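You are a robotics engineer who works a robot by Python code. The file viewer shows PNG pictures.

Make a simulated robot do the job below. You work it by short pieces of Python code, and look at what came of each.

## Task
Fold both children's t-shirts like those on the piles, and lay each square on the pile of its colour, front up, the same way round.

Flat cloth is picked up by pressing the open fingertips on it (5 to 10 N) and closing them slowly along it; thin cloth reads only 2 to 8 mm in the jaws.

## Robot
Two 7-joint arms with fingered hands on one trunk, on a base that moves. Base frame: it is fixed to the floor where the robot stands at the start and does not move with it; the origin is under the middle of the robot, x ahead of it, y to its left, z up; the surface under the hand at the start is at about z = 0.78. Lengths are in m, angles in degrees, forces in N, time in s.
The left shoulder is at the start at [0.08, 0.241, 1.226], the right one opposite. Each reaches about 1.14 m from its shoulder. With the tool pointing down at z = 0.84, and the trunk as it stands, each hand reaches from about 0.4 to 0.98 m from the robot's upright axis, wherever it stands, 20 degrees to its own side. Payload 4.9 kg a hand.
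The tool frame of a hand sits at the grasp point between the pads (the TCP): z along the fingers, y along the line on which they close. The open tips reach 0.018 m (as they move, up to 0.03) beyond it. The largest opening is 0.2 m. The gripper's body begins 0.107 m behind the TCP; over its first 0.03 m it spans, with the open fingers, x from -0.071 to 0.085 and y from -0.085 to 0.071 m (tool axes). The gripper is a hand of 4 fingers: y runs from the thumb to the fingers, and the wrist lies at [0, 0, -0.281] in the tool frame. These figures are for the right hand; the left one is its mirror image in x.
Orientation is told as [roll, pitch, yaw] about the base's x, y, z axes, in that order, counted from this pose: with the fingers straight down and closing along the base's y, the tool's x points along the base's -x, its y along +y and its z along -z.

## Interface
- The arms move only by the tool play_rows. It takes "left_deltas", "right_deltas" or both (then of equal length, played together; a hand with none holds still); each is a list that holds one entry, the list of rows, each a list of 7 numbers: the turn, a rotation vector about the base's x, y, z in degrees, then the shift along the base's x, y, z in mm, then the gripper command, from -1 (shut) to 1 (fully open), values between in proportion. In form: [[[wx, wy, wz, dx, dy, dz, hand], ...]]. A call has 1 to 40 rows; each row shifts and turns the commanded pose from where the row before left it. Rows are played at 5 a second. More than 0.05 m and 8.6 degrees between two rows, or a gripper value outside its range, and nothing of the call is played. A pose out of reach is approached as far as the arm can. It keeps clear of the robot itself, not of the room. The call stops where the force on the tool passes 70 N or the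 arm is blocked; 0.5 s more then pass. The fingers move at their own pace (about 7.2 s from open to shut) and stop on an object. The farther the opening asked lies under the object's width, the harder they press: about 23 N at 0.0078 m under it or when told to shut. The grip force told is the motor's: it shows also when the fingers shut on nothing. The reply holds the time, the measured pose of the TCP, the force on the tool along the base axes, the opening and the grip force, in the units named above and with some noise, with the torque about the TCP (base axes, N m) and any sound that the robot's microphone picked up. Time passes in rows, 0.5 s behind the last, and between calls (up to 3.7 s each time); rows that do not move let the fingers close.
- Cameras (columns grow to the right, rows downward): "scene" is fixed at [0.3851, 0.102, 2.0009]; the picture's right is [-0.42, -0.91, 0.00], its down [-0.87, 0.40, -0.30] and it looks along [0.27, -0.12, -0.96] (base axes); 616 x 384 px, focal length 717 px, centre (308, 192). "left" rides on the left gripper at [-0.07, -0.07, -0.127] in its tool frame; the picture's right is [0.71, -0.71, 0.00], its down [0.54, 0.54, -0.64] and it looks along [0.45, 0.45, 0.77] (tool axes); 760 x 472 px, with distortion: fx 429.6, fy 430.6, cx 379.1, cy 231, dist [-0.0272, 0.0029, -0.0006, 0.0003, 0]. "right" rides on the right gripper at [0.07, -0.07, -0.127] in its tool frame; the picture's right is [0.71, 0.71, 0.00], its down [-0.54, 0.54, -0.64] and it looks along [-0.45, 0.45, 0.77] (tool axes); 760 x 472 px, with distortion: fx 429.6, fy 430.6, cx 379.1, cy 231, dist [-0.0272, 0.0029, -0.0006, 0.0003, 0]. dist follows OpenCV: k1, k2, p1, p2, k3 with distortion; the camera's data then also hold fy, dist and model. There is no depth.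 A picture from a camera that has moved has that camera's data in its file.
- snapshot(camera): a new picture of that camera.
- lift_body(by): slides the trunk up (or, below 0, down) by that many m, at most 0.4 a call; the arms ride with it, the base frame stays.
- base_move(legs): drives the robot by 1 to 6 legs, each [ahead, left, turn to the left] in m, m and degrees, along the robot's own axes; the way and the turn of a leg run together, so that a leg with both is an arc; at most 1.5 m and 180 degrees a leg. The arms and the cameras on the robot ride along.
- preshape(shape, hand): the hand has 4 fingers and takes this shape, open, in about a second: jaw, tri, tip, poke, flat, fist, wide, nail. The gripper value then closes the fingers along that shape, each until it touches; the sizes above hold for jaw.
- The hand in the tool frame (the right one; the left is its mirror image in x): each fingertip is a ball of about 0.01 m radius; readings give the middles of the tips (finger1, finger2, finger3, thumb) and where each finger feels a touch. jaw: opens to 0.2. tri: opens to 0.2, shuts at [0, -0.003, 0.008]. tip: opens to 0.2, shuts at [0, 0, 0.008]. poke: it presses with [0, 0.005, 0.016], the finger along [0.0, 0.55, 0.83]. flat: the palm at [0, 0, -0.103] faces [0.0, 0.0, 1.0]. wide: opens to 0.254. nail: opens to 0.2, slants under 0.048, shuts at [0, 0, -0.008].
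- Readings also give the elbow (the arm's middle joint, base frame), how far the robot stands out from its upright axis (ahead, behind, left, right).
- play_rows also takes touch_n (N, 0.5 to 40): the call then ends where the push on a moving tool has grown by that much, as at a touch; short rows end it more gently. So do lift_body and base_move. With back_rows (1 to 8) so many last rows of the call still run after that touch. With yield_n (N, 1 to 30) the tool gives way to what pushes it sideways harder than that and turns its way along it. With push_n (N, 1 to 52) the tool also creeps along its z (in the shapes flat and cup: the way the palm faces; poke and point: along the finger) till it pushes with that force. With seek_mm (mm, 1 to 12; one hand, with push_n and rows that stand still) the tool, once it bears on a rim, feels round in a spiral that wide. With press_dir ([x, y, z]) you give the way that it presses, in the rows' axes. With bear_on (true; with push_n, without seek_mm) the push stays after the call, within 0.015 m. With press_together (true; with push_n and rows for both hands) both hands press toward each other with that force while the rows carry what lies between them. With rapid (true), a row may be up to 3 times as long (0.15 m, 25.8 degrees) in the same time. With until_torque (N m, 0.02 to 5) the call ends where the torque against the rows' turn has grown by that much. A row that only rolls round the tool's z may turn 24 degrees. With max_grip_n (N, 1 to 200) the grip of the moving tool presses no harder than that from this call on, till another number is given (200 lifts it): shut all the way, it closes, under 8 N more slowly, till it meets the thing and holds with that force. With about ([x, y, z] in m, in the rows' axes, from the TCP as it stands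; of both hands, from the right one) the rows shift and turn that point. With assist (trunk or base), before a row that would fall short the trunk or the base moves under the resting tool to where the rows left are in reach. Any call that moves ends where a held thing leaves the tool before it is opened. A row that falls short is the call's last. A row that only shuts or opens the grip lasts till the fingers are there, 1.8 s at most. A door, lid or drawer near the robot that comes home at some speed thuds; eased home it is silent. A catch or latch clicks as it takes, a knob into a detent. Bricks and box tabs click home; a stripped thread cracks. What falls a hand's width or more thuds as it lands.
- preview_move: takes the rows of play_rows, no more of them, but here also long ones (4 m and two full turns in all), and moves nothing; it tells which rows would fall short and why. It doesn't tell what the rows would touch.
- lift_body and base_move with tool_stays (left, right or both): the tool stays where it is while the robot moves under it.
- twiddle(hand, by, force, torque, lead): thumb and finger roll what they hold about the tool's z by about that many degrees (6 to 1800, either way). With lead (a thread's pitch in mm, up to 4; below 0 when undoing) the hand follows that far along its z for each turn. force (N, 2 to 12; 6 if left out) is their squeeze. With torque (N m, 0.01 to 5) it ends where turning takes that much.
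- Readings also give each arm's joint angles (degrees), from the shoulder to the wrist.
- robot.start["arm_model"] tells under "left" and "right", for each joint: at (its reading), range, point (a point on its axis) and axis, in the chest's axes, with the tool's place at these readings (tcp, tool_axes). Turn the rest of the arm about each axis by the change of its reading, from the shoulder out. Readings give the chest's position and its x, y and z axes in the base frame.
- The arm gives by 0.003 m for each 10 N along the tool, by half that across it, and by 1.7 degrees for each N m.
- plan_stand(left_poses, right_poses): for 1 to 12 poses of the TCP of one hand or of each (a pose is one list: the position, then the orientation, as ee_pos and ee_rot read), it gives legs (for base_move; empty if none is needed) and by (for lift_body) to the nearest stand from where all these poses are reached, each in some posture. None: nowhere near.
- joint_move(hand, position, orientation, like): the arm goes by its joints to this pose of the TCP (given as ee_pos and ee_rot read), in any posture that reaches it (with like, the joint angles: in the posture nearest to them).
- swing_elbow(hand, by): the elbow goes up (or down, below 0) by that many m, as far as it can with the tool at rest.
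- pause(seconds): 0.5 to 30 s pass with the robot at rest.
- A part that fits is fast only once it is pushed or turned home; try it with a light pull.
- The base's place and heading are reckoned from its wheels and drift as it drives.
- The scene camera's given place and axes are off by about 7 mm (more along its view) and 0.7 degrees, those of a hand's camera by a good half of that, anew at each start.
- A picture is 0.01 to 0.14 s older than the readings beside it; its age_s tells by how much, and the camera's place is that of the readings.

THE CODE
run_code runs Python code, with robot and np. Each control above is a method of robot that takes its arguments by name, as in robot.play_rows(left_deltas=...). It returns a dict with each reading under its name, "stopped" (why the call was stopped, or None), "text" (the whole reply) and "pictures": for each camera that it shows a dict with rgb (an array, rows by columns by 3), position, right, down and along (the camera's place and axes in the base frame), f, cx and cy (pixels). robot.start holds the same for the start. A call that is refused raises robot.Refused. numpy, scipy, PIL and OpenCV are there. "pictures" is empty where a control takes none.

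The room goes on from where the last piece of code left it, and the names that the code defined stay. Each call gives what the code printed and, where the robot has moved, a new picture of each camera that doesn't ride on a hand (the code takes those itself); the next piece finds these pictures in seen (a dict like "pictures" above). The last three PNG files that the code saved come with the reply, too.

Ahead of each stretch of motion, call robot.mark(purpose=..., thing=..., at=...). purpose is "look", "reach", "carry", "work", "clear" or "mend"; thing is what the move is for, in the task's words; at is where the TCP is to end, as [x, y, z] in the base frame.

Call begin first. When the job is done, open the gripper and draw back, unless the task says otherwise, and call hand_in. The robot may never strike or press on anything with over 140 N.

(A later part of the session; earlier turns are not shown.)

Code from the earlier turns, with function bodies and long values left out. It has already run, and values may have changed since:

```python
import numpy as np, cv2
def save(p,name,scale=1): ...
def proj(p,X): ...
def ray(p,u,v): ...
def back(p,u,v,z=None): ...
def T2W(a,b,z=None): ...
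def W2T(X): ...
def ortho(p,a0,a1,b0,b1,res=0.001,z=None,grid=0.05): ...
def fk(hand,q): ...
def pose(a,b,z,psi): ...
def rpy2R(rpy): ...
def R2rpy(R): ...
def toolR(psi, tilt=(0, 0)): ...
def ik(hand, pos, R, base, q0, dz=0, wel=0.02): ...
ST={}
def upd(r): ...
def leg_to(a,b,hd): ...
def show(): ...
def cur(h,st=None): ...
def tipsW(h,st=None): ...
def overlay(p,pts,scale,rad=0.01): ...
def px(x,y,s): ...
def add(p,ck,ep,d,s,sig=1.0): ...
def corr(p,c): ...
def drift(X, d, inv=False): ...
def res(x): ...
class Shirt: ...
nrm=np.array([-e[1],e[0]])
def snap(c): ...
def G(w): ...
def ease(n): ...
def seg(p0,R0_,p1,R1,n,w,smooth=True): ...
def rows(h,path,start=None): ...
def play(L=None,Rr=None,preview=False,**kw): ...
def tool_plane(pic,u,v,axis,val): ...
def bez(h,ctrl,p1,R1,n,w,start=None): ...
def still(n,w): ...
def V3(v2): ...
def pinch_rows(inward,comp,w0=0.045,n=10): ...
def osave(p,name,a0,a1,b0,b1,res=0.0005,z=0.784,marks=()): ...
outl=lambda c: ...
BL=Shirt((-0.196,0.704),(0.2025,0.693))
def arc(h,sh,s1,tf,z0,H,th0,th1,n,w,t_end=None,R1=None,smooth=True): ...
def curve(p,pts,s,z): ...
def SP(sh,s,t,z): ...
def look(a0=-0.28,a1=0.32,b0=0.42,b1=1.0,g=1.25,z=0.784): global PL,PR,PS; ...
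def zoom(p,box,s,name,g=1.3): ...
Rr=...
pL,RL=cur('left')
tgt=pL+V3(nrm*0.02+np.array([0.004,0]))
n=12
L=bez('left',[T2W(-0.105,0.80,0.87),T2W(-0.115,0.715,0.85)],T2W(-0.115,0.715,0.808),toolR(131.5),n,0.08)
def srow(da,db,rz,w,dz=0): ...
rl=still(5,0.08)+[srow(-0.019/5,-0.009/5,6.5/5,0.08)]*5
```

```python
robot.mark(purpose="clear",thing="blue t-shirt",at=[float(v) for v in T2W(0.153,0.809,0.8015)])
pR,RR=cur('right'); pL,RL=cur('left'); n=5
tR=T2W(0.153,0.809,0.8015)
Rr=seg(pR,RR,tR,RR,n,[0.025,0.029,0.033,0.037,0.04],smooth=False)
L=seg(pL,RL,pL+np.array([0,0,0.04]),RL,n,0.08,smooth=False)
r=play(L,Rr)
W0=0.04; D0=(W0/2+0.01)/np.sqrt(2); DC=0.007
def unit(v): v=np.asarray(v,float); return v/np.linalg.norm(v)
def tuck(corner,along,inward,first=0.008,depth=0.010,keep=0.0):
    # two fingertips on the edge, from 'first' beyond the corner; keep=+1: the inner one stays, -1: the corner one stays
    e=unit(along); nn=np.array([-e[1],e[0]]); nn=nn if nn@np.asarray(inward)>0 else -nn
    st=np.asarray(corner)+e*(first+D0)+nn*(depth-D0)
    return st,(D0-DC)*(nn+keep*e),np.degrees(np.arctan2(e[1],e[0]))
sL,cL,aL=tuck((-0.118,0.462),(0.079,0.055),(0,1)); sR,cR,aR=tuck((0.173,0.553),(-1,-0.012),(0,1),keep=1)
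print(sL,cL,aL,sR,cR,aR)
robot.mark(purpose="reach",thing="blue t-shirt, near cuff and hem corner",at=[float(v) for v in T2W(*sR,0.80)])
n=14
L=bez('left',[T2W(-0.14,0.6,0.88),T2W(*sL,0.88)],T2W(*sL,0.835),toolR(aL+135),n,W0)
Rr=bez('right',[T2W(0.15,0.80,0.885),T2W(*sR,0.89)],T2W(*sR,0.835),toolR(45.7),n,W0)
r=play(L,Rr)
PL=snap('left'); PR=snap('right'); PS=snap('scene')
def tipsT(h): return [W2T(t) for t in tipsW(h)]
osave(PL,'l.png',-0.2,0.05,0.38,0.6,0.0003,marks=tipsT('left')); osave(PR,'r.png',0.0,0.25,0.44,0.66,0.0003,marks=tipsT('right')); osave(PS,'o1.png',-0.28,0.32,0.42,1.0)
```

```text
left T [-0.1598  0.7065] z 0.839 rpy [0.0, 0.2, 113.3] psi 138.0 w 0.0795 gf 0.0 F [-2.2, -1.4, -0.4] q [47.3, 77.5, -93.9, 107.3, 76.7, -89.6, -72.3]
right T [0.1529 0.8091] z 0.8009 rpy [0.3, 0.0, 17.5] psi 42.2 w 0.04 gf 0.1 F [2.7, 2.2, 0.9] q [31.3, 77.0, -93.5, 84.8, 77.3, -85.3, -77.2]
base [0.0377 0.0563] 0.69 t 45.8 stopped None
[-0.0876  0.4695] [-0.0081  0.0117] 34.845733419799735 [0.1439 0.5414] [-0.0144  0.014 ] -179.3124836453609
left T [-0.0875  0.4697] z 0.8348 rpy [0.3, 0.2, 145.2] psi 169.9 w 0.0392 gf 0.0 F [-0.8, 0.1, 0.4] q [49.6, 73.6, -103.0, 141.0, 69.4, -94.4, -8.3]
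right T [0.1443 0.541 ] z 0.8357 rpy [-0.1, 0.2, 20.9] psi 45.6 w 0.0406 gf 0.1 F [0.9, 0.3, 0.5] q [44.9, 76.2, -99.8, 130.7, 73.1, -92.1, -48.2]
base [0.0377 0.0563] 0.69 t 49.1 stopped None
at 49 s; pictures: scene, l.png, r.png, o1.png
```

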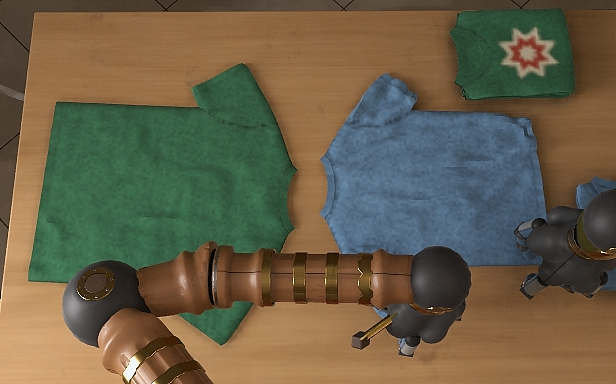

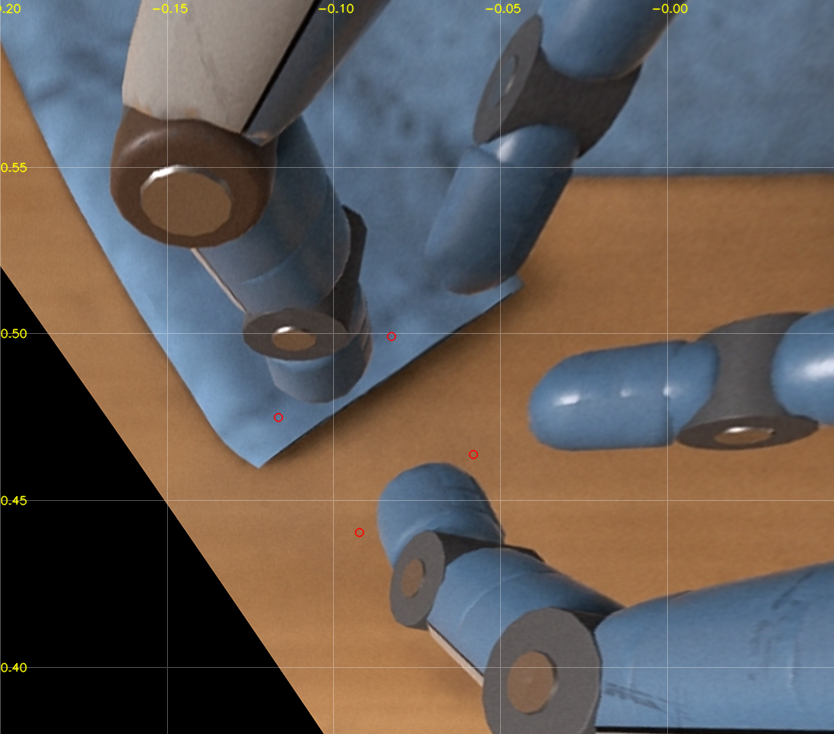

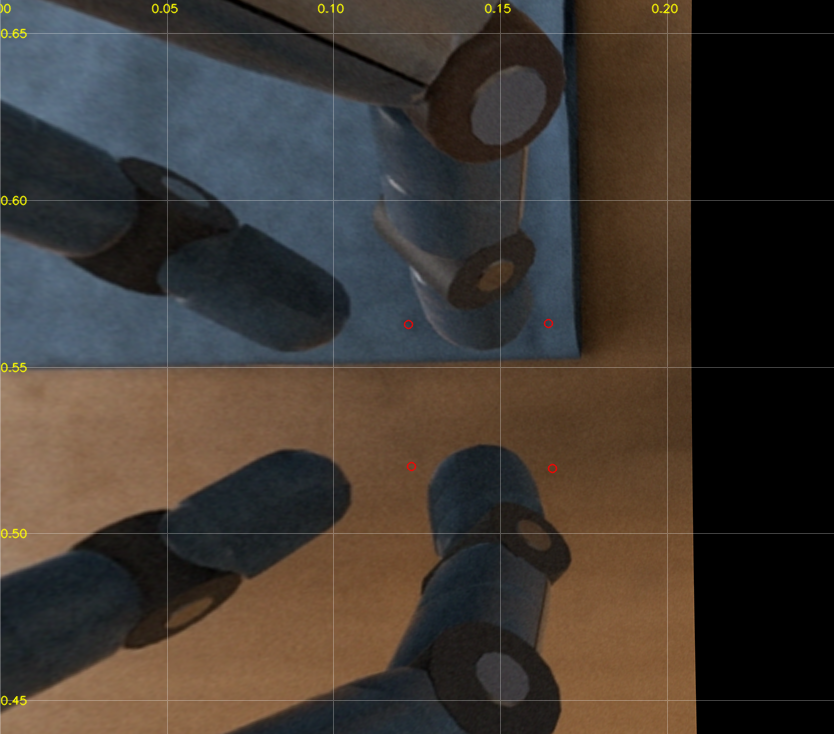

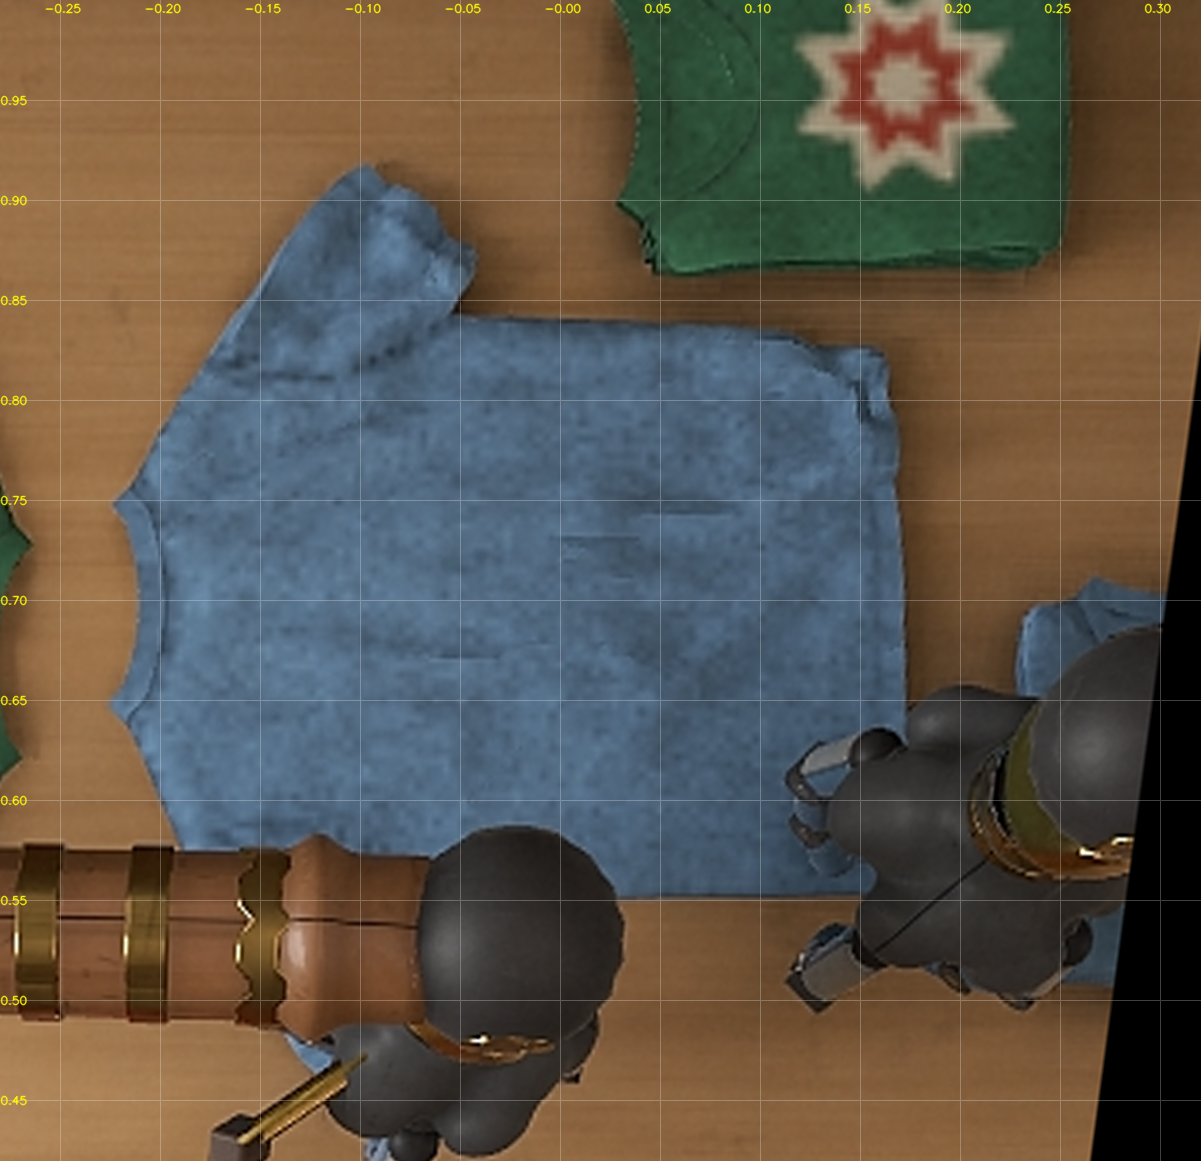

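```python
def pinch2(c,w0=W0,n=9):
    ws=list(np.linspace(w0,0.0125,n+1)[1:])+[0,0]; m=len(ws)
    return [srow(c[0]/m,c[1]/m,0,w) for w in ws]+still(2,0)
def down(Lp,Rp,w=W0,z=0.804,n=4,push=6,ns=4):
    L=seg(*cur('left'),T2W(*Lp,z),cur('left')[1],n,w) if Lp is not None else None
    Rr=seg(*cur('right'),T2W(*Rp,z),cur('right')[1],n,w) if Rp is not None else None
    play(L,Rr)
sL=sL+np.array([-0.0033,-0.0018]); sR=sR+np.array([0.0,-0.0005])
down(sL,sR)
robot.mark(purpose="work",thing="blue t-shirt, pinch near cuff and hem corner",at=[float(v) for v in T2W(*(sR+cR),0.80)])
r=upd(robot.play_rows(left_deltas=[still(4,W0)+pinch2(cL)],right_deltas=[still(4,W0)+pinch2(cR)],push_n=6)); show()
print(ST['left_fingertips'],ST['right_fingertips'])
look(b0=0.38,b1=0.96)
```

```text
left T [-0.0907  0.4671] z 0.8037 rpy [0.2, 0.2, 145.2] psi 169.9 w 0.0392 gf 0.1 F [-2.6, 0.6, 1.3] q [50.8, 72.0, -107.5, 139.9, 64.9, -92.5, -9.6]
right T [0.1436 0.5414] z 0.8035 rpy [-0.1, 0.2, 20.9] psi 45.6 w 0.0406 gf 0.1 F [0.9, 2.1, 1.9] q [45.2, 74.2, -103.3, 129.2, 69.3, -90.4, -49.1]
base [0.0377 0.0563] 0.69 t 50.3 stopped None
left T [-0.0952  0.4733] z 0.7952 rpy [0.1, 0.2, 145.2] psi 169.9 w 0.026 gf 23.2 F [-1.9, -0.4, 2.6] q [51.3, 71.8, -108.4, 138.6, 64.1, -91.8, -11.0]
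right T [0.1343 0.5491] z 0.7979 rpy [-0.2, 0.0, 20.9] psi 45.6 w 0.0182 gf 18.4 F [-0.3, 3.0, 8.5] q [43.7, 73.6, -103.2, 127.3, 68.8, -90.1, -49.4]
base [0.0377 0.0563] 0.69 t 53.2 stopped stopped in row 12 (right hand): the held thing left the tool; the commanded pose is now the measured one
[[-0.0093, -0.0009, 0.0007], [0.0, 0.01, 0.0012], [0.0103, 0.0005, 0.0009], [-0.0005, -0.0121, 0.0021]] [[0.0161, 0.0001, 0.007], [0.0004, 0.0146, 0.0073], [-0.0154, -0.0004, 0.006], [-0.0003, -0.0138, 0.0062]]
at 53 s; pictures: scene, l.png, r.png, o1.png
```

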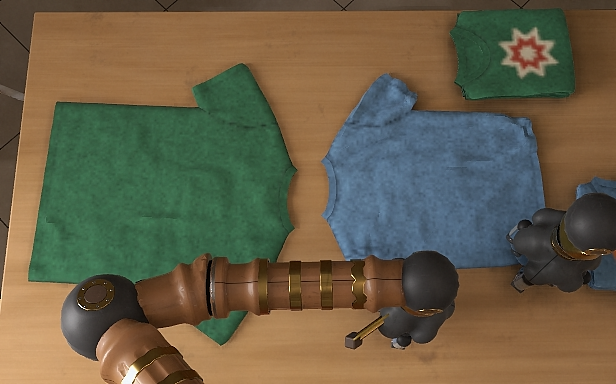

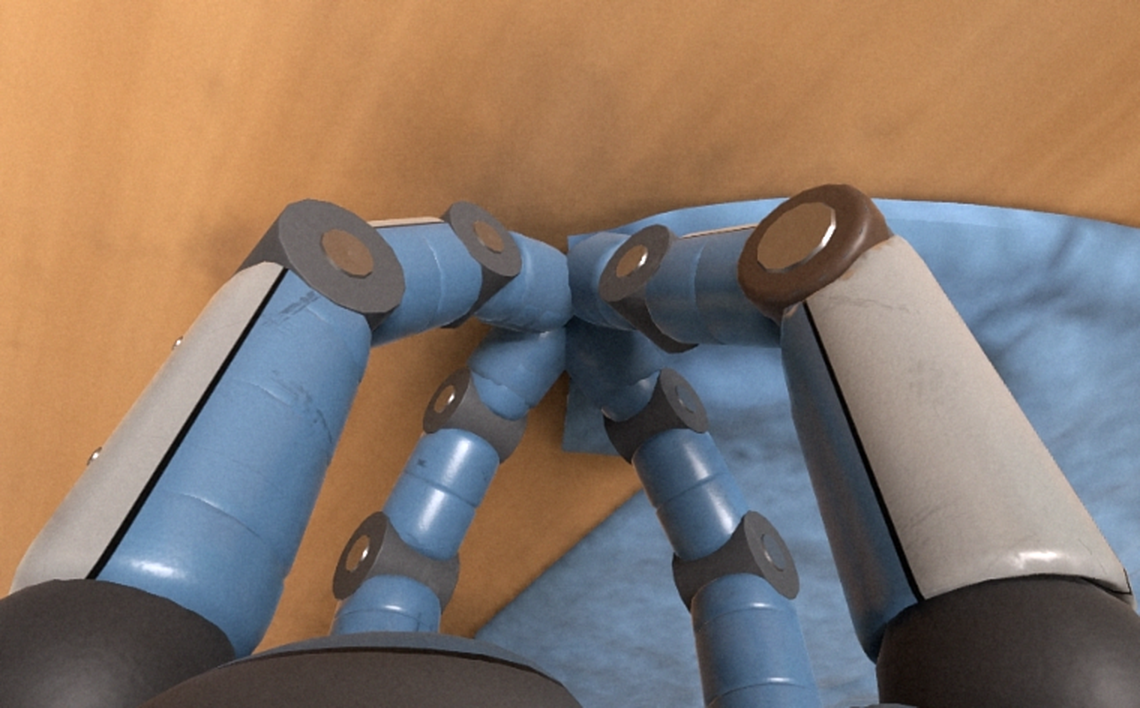

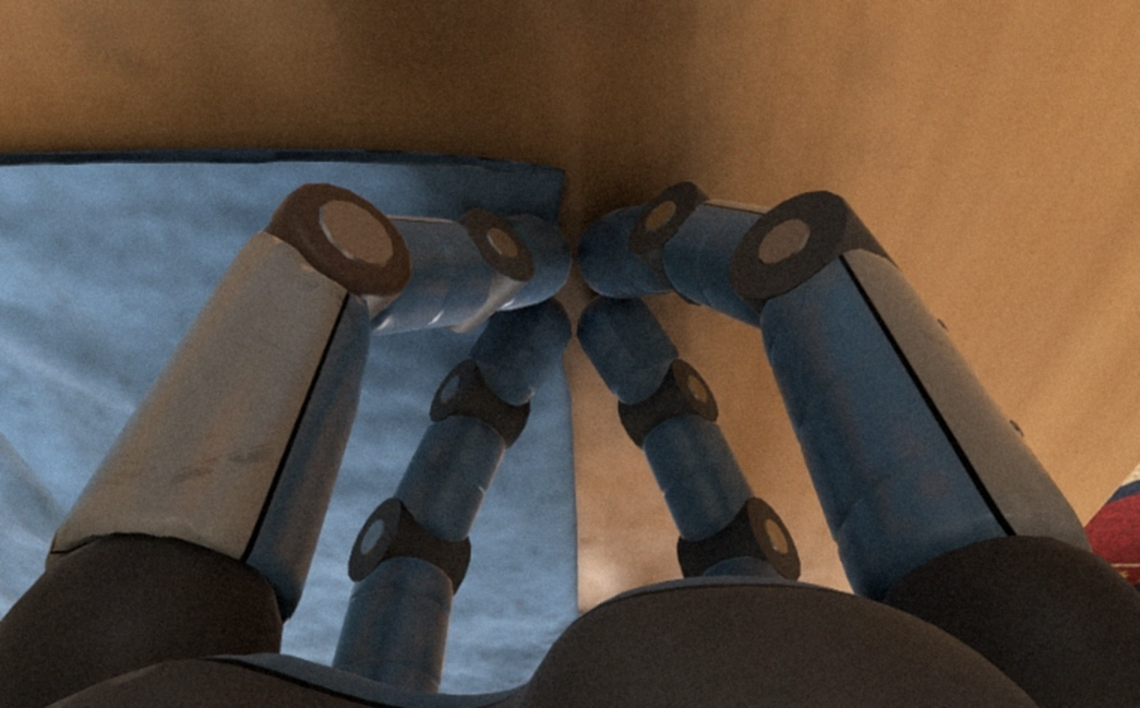

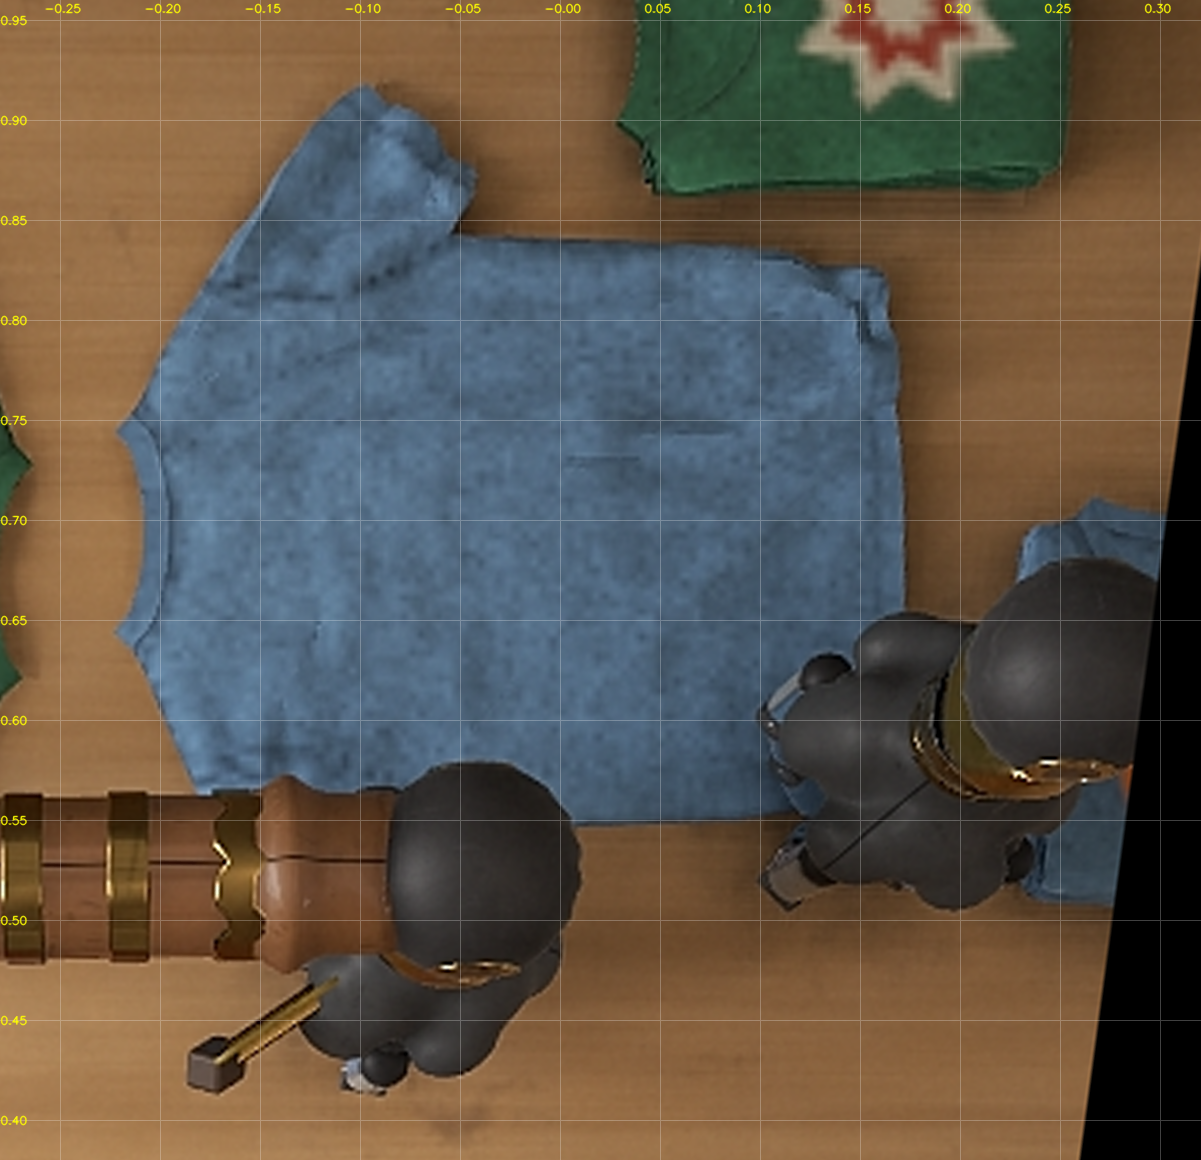

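```python
osave(PL,'l.png',-0.17,0.0,0.42,0.58,0.0002,marks=tipsT('left')); 
PRb=dict(PR); PRb['rgb']=np.clip(PR['rgb']*1.7,0,255)
osave(PRb,'r.png',0.03,0.2,0.49,0.65,0.0002,marks=tipsT('right'))
zoom(PL,(290,100,480,330),5,'c1.png',1.5)
print(r['text'])
```

```text
time_s: 53.2
left_ee_pos: [0.4698, -0.1112, 0.7952]
left_ee_rot: [0.1, 0.2, 145.2]
left_ft_force: [-1.9, -0.4, 2.6]
left_ft_torque: [0.04, -0.49, -0.17]
left_gripper_width: 0.026
left_grasp_force: 23.2
left_shape: jaw
left_fingertips: [[-0.0093, -0.0009, 0.0007], [0.0, 0.01, 0.0012], [0.0103, 0.0005, 0.0009], [-0.0005, -0.0121, 0.0021]]
left_joint angles: [51.3, 71.8, -108.4, 138.6, 64.1, -91.8, -11.0]
left_elbow: [0.6, 0.287, 1.074]
right_ee_pos: [0.4428, -0.3514, 0.7979]
right_ee_rot: [-0.2, 0.0, 20.9]
right_ft_force: [-0.3, 3.0, 8.5]
right_ft_torque: [-0.46, 0.04, 0.07]
right_gripper_width: 0.0182
right_grasp_force: 18.4
right_shape: jaw
right_fingertips: [[0.0161, 0.0001, 0.007], [0.0004, 0.0146, 0.0073], [-0.0154, -0.0004, 0.006], [-0.0003, -0.0138, 0.0062]]
right_touch: [[0.0134, 0.0033, 0.0184], [-0.0017, 0.0129, 0.0184], -, -]
right_joint angles: [43.7, 73.6, -103.2, 127.3, 68.8, -90.1, -49.4]
right_elbow: [0.211, -0.691, 1.091]
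left joints allow a turn about the tool's z of: [190.0, -190.0]
right joints allow a turn about the tool's z of: [230.0, -130.0]
trunk travel left (down, up): [-0.244, 0.596]
robot x, y, heading: [0.0354, -0.0578, -24.0]
stands out: [0.56, 0.3, 0.62, 0.58]
chest position: [0.0385, -0.0634, 1.2314]
chest axes: [[0.9133, -0.4072, -0.0026], [0.4073, 0.9133, 0.003], [0.0011, -0.0038, 1.0]]
stopped in row 12 (right hand): the held thing left the tool; the commanded pose is now the measured one
at 53 s; pictures: l.png, r.png, c1.png
```

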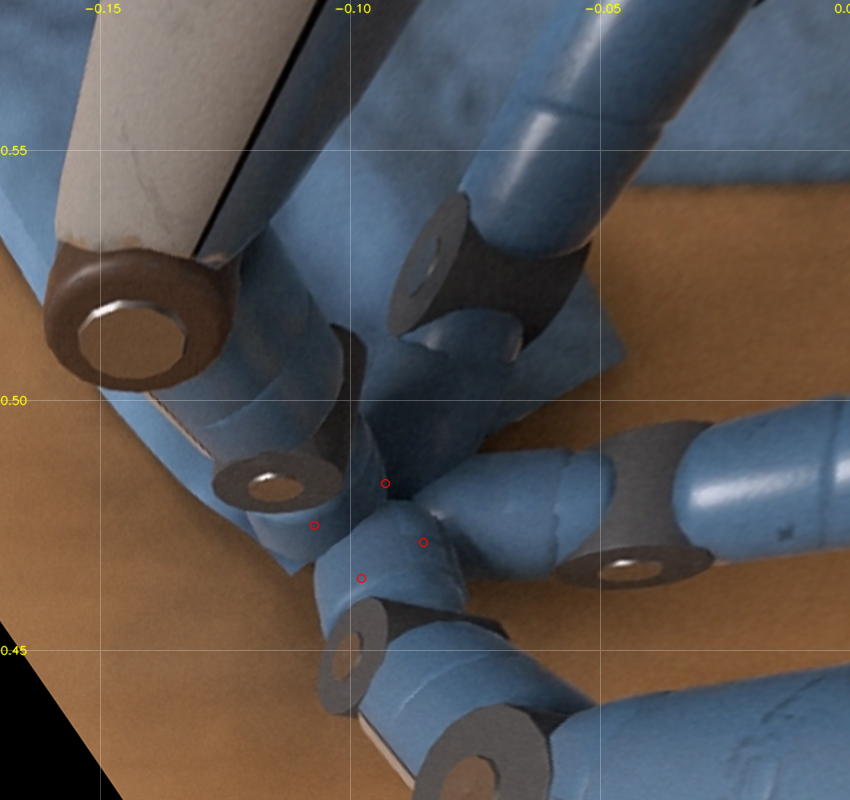

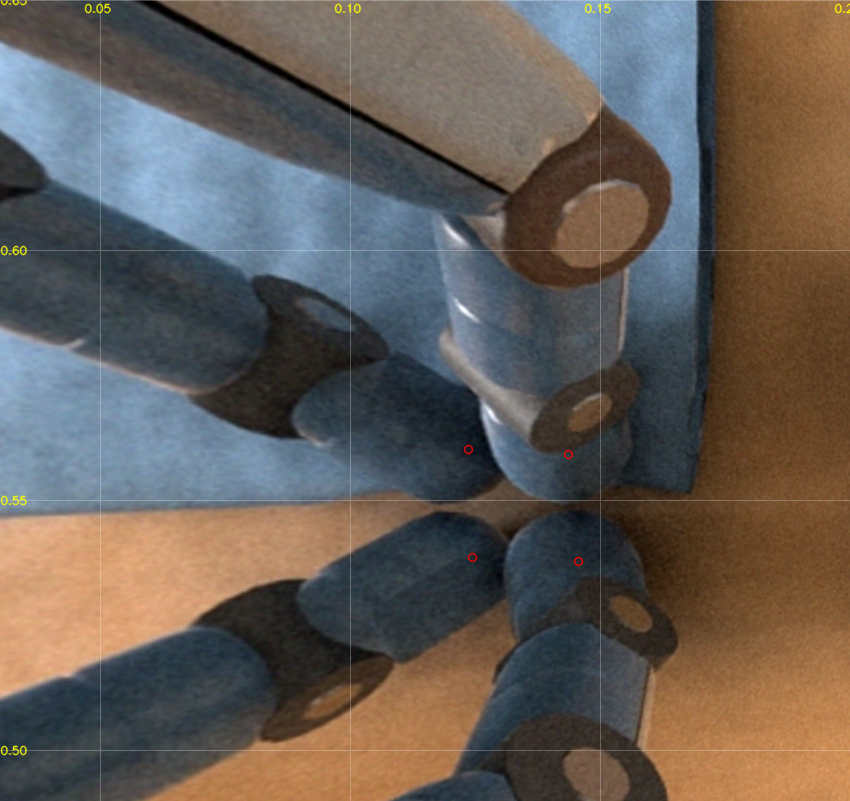

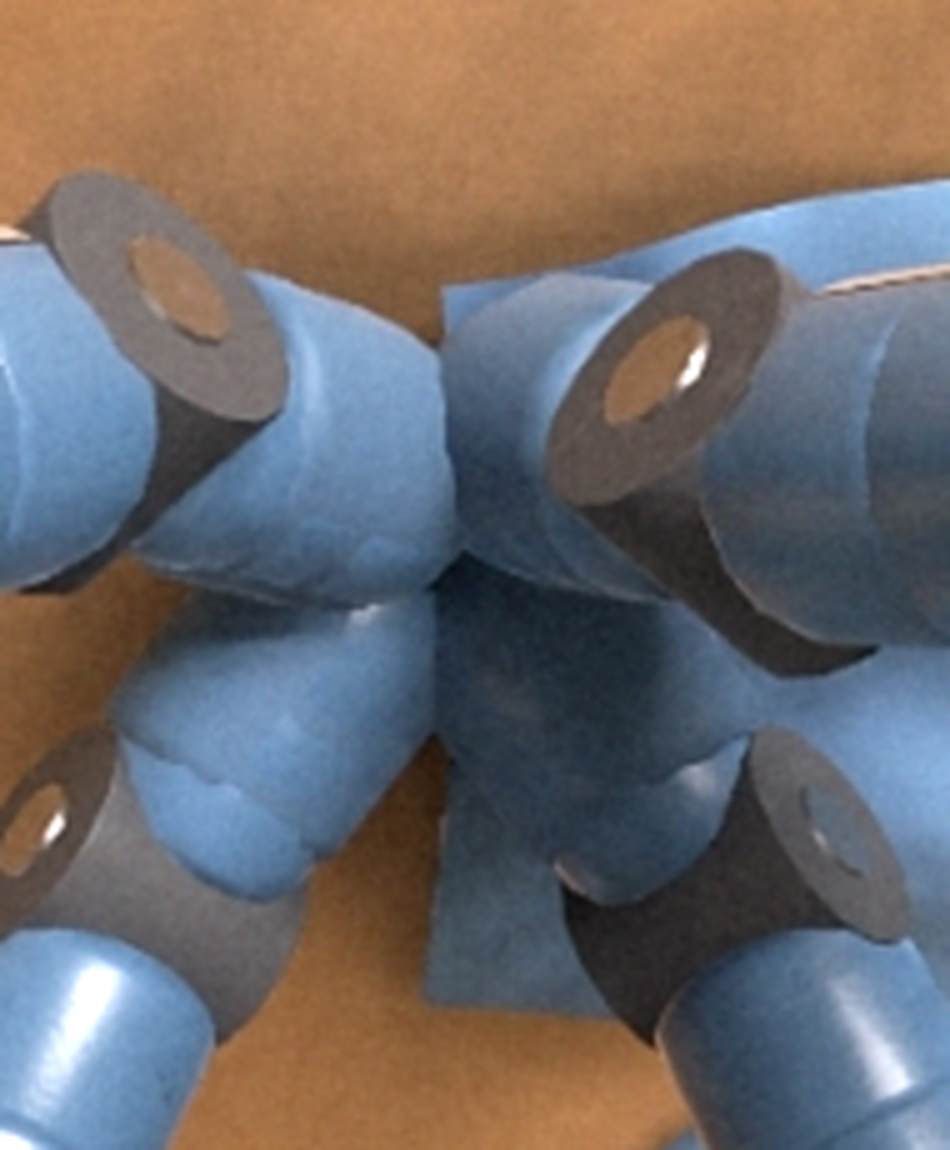

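```python
W0=0.06; D0=(W0/2+0.01)/np.sqrt(2)
sR,cR,aR=tuck((0.170,0.552),(-1,-0.02),(0,1),first=0.011,depth=0.013,keep=1); print(sR,cR)
robot.mark(purpose="mend",thing="blue t-shirt, pinch the near hem corner again",at=[float(v) for v in T2W(*(sR+cR),0.80)])
pR,RR=cur('right'); pL,RL=cur('left')
Rr=seg(pR,RR,pR+[0,0,0.014],RR,2,[0.018,0.03],smooth=False)+seg(pR+[0,0,0.014],RR,T2W(*sR,0.812),RR,4,W0)
L=seg(pL,RL,pL+[0,0,0.025],RL,6,0)
r=play(L,Rr); print(ST['left_fingertips'])
PL=snap('left'); PR=snap('right'); PS=snap('scene')
PRb=dict(PR); PRb['rgb']=np.clip(PR['rgb']*1.7,0,255)
osave(PRb,'r.png',0.03,0.2,0.49,0.65,0.0002,marks=tipsT('right')); save(PL,'l.png',1.5)
```

```text
[0.131  0.5359] [-0.0217  0.0209]
left T [-0.0945  0.4741] z 0.8183 rpy [0.1, 0.1, 145.3] psi 170.0 w 0.0224 gf 22.7 F [-1.7, 0.4, -1.5] q [50.9, 72.9, -105.2, 139.9, 67.3, -93.3, -10.2]
right T [0.1319 0.5363] z 0.8091 rpy [-0.1, 0.2, 20.9] psi 45.6 w 0.0602 gf 0.0 F [2.7, -0.9, -1.0] q [43.6, 73.9, -102.4, 129.6, 69.7, -91.3, -47.4]
base [0.0377 0.0563] 0.69 t 55.6 stopped None
[[-0.0089, -0.0004, 0.0018], [0.0, 0.0084, 0.0023], [0.0102, 0.0, 0.0019], [-0.0005, -0.0117, 0.0043]]
at 56 s; pictures: scene, r.png, l.png
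```

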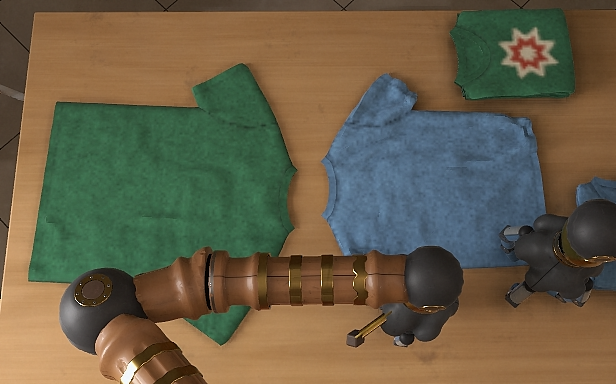

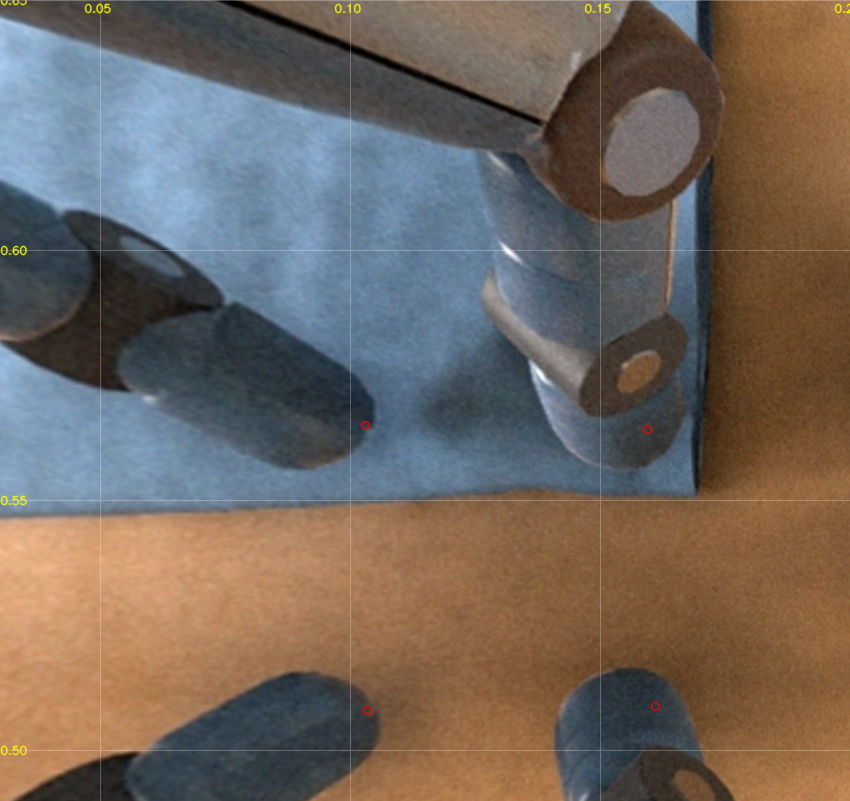

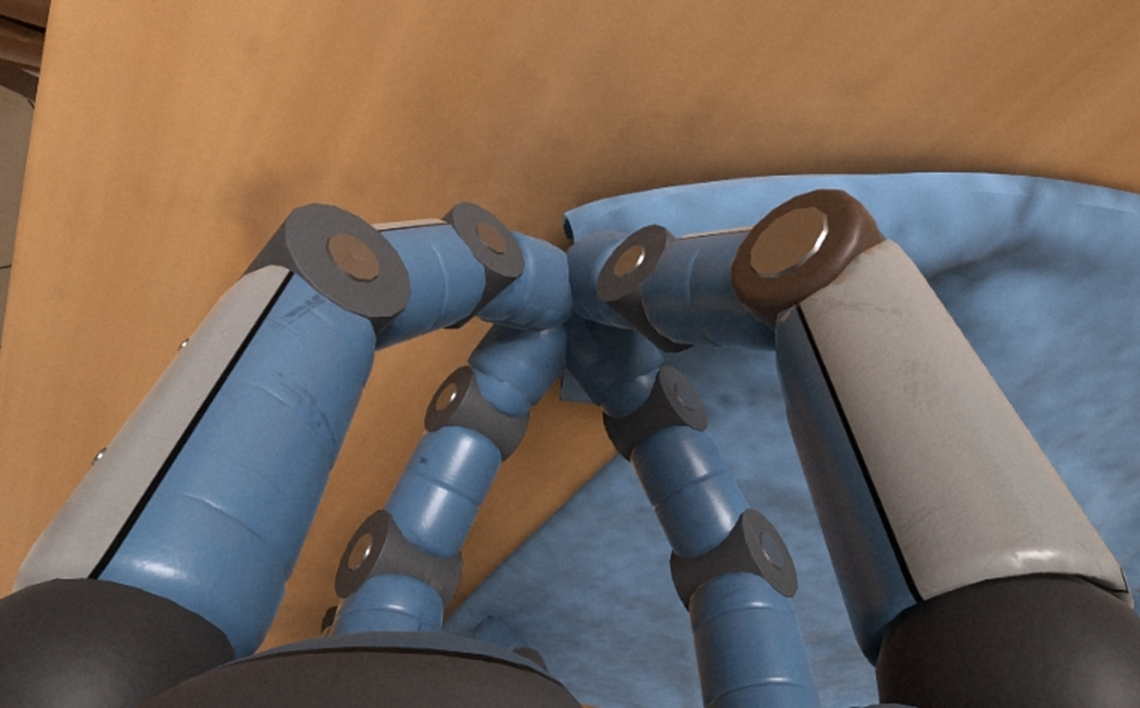

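```python
sR=sR+np.array([-0.001,-0.0005])
down(None,sR,w=W0,z=0.803,n=2)
r=upd(robot.play_rows(right_deltas=[still(4,W0)+pinch2(cR,W0,14)],push_n=7)); show(); print(ST['right_fingertips'],r.get('right_touch'))
PL=snap('left'); PR=snap('right'); PS=snap('scene')
PRb=dict(PR); PRb['rgb']=np.clip(PR['rgb']*1.7,0,255)
osave(PRb,'r.png',0.03,0.2,0.49,0.65,0.0002,marks=tipsT('right')); save(PRb,'r2.png',1.5)
```

```text
left T [-0.0939  0.4738] z 0.8185 rpy [0.1, 0.1, 145.2] psi 169.9 w 0.0224 gf 23.1 F [-1.6, 1.0, -1.4] q [50.8, 72.9, -105.1, 139.9, 67.3, -93.4, -10.1]
right T [0.1299 0.5353] z 0.8033 rpy [-0.1, 0.1, 20.9] psi 45.6 w 0.0602 gf 0.0 F [2.9, -0.1, -1.5] q [43.4, 73.5, -103.0, 129.3, 68.9, -91.1, -47.2]
base [0.0377 0.0563] 0.69 t 56.8 stopped None
left T [-0.0942  0.4739] z 0.8186 rpy [0.1, 0.2, 145.2] psi 169.9 w 0.0224 gf 23.6 F [-2.7, 0.0, -1.7] q [50.8, 72.9, -105.1, 139.8, 67.3, -93.3, -10.2]
right T [0.1083 0.5565] z 0.793 rpy [-0.2, 0.2, 20.8] psi 45.5 w 0.0286 gf 23.5 F [-2.8, 1.3, 7.9] q [39.8, 72.6, -102.3, 124.6, 68.6, -90.6, -48.2]
base [0.0377 0.0563] 0.69 t 61.5 stopped None
[[0.0087, -0.001, -0.0002], [0.0002, 0.0103, 0.0011], [-0.0091, -0.0014, 0.0001], [0.0, -0.013, 0.0006]] None
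at 62 s; pictures: scene, r.png, r2.png
```

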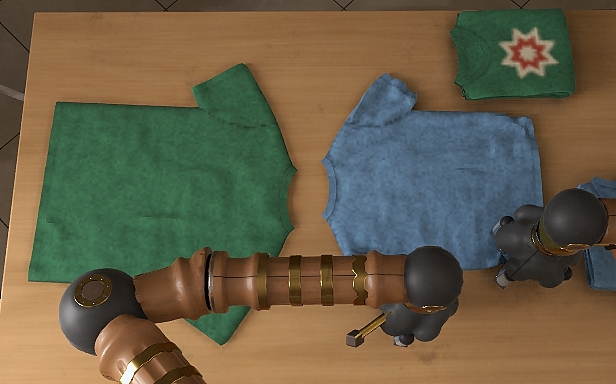

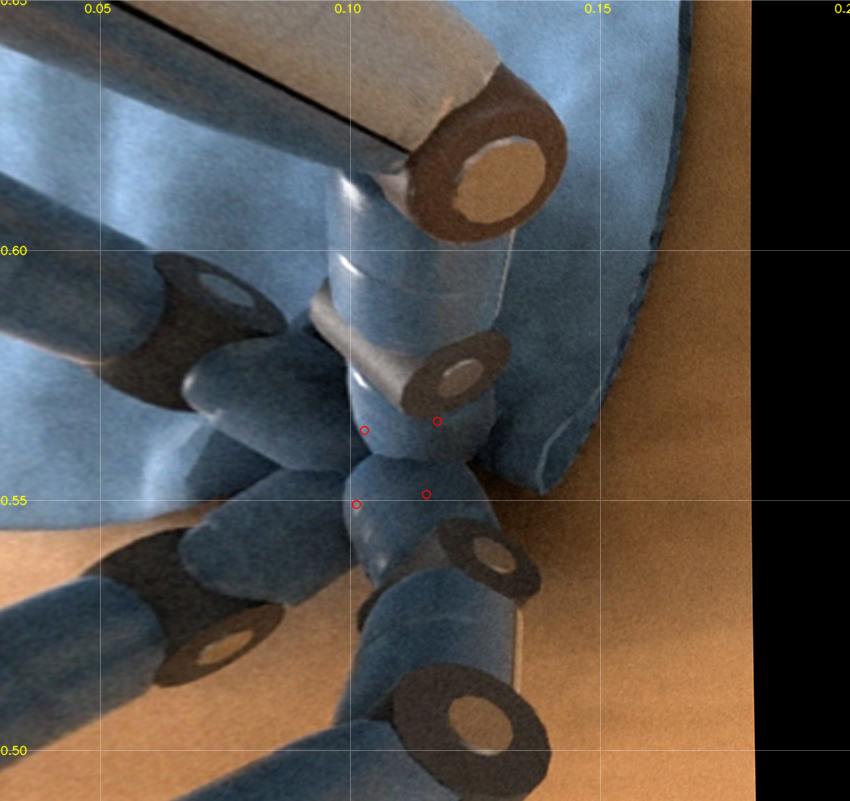

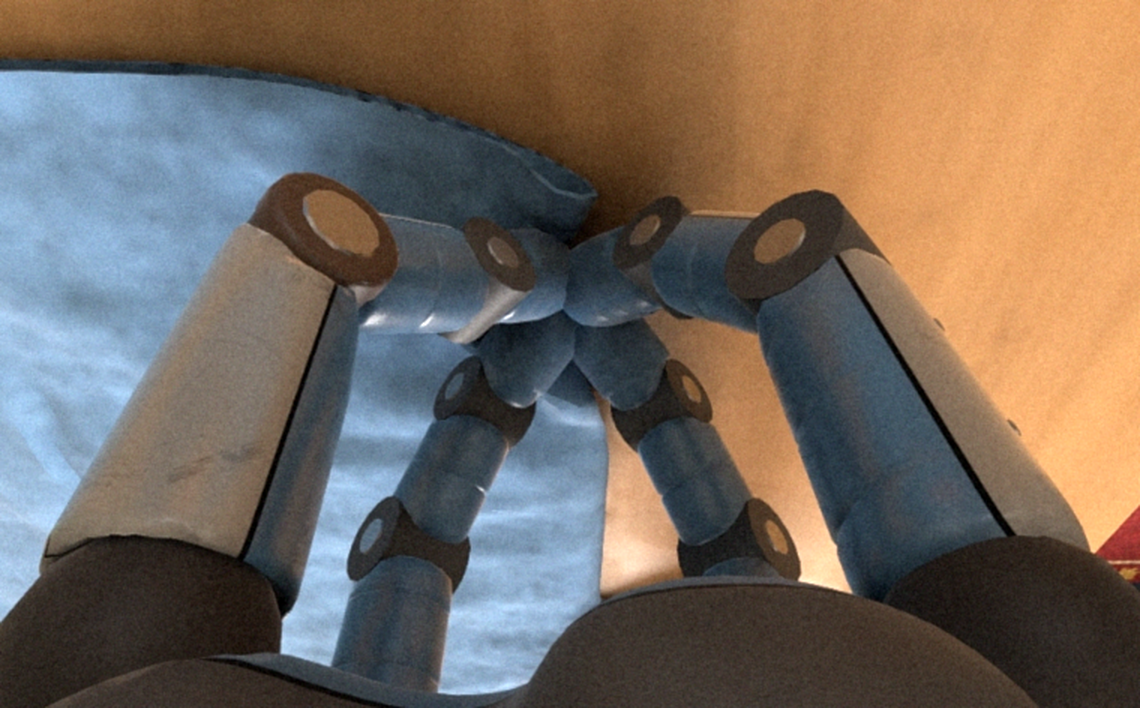

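```python
pR,RR=cur('right'); pL,RL=cur('left'); n=10
robot.mark(purpose="work",thing="blue t-shirt, draw it clear of the green pile",at=[float(v) for v in T2W(0.108,0.514,0.812)])
L=bez('left',[pL+V3([0,-0.015])],T2W(-0.097,0.432,0.816),toolR(169.9,(0,8)),n,0)
Rr=bez('right',[pR+[0,0,0.02]],T2W(0.109,0.514,0.814),toolR(45.5,(0,8)),n,0)
play(L,Rr,preview=True)
r=play(L,Rr); look(b0=0.36,b1=0.94,g=1.4)
```

```text
every row is in reach
left fingertips at the last pose, as now bent (base frame): [[0.426, -0.086, 0.815], [0.428, -0.099, 0.814], [0.441, -0.098, 0.813], [0.439, -0.082, 0.812]]
right fingertips at the last pose, as now bent (base frame): [[0.414, -0.318, 0.812], [0.418, -0.304, 0.812], [0.431, -0.311, 0.811], [0.426, -0.326, 0.809]]
left T [-0.0947  0.4595] z 0.8186 rpy [0.6, -3.6, 145.3] psi 170.0 w 0.0224 gf 22.9 F [1.5, 0.0, -2.9] q [50.8, 72.5, -104.7, 139.3, 71.1, -94.0, -10.5]
right T [0.1078 0.5497] z 0.8041 rpy [2.6, 2.7, 20.9] psi 45.6 w 0.0193 gf 0.0 F [2.4, 1.1, -0.6] q [39.6, 72.7, -100.3, 123.7, 73.5, -91.9, -49.3]
base [0.0377 0.0563] 0.69 t 62.7 stopped stopped in row 5 (right hand): the held thing left the tool; the commanded pose is now the measured one
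at 63 s; pictures: scene, l.png, r.png, o1.png
```

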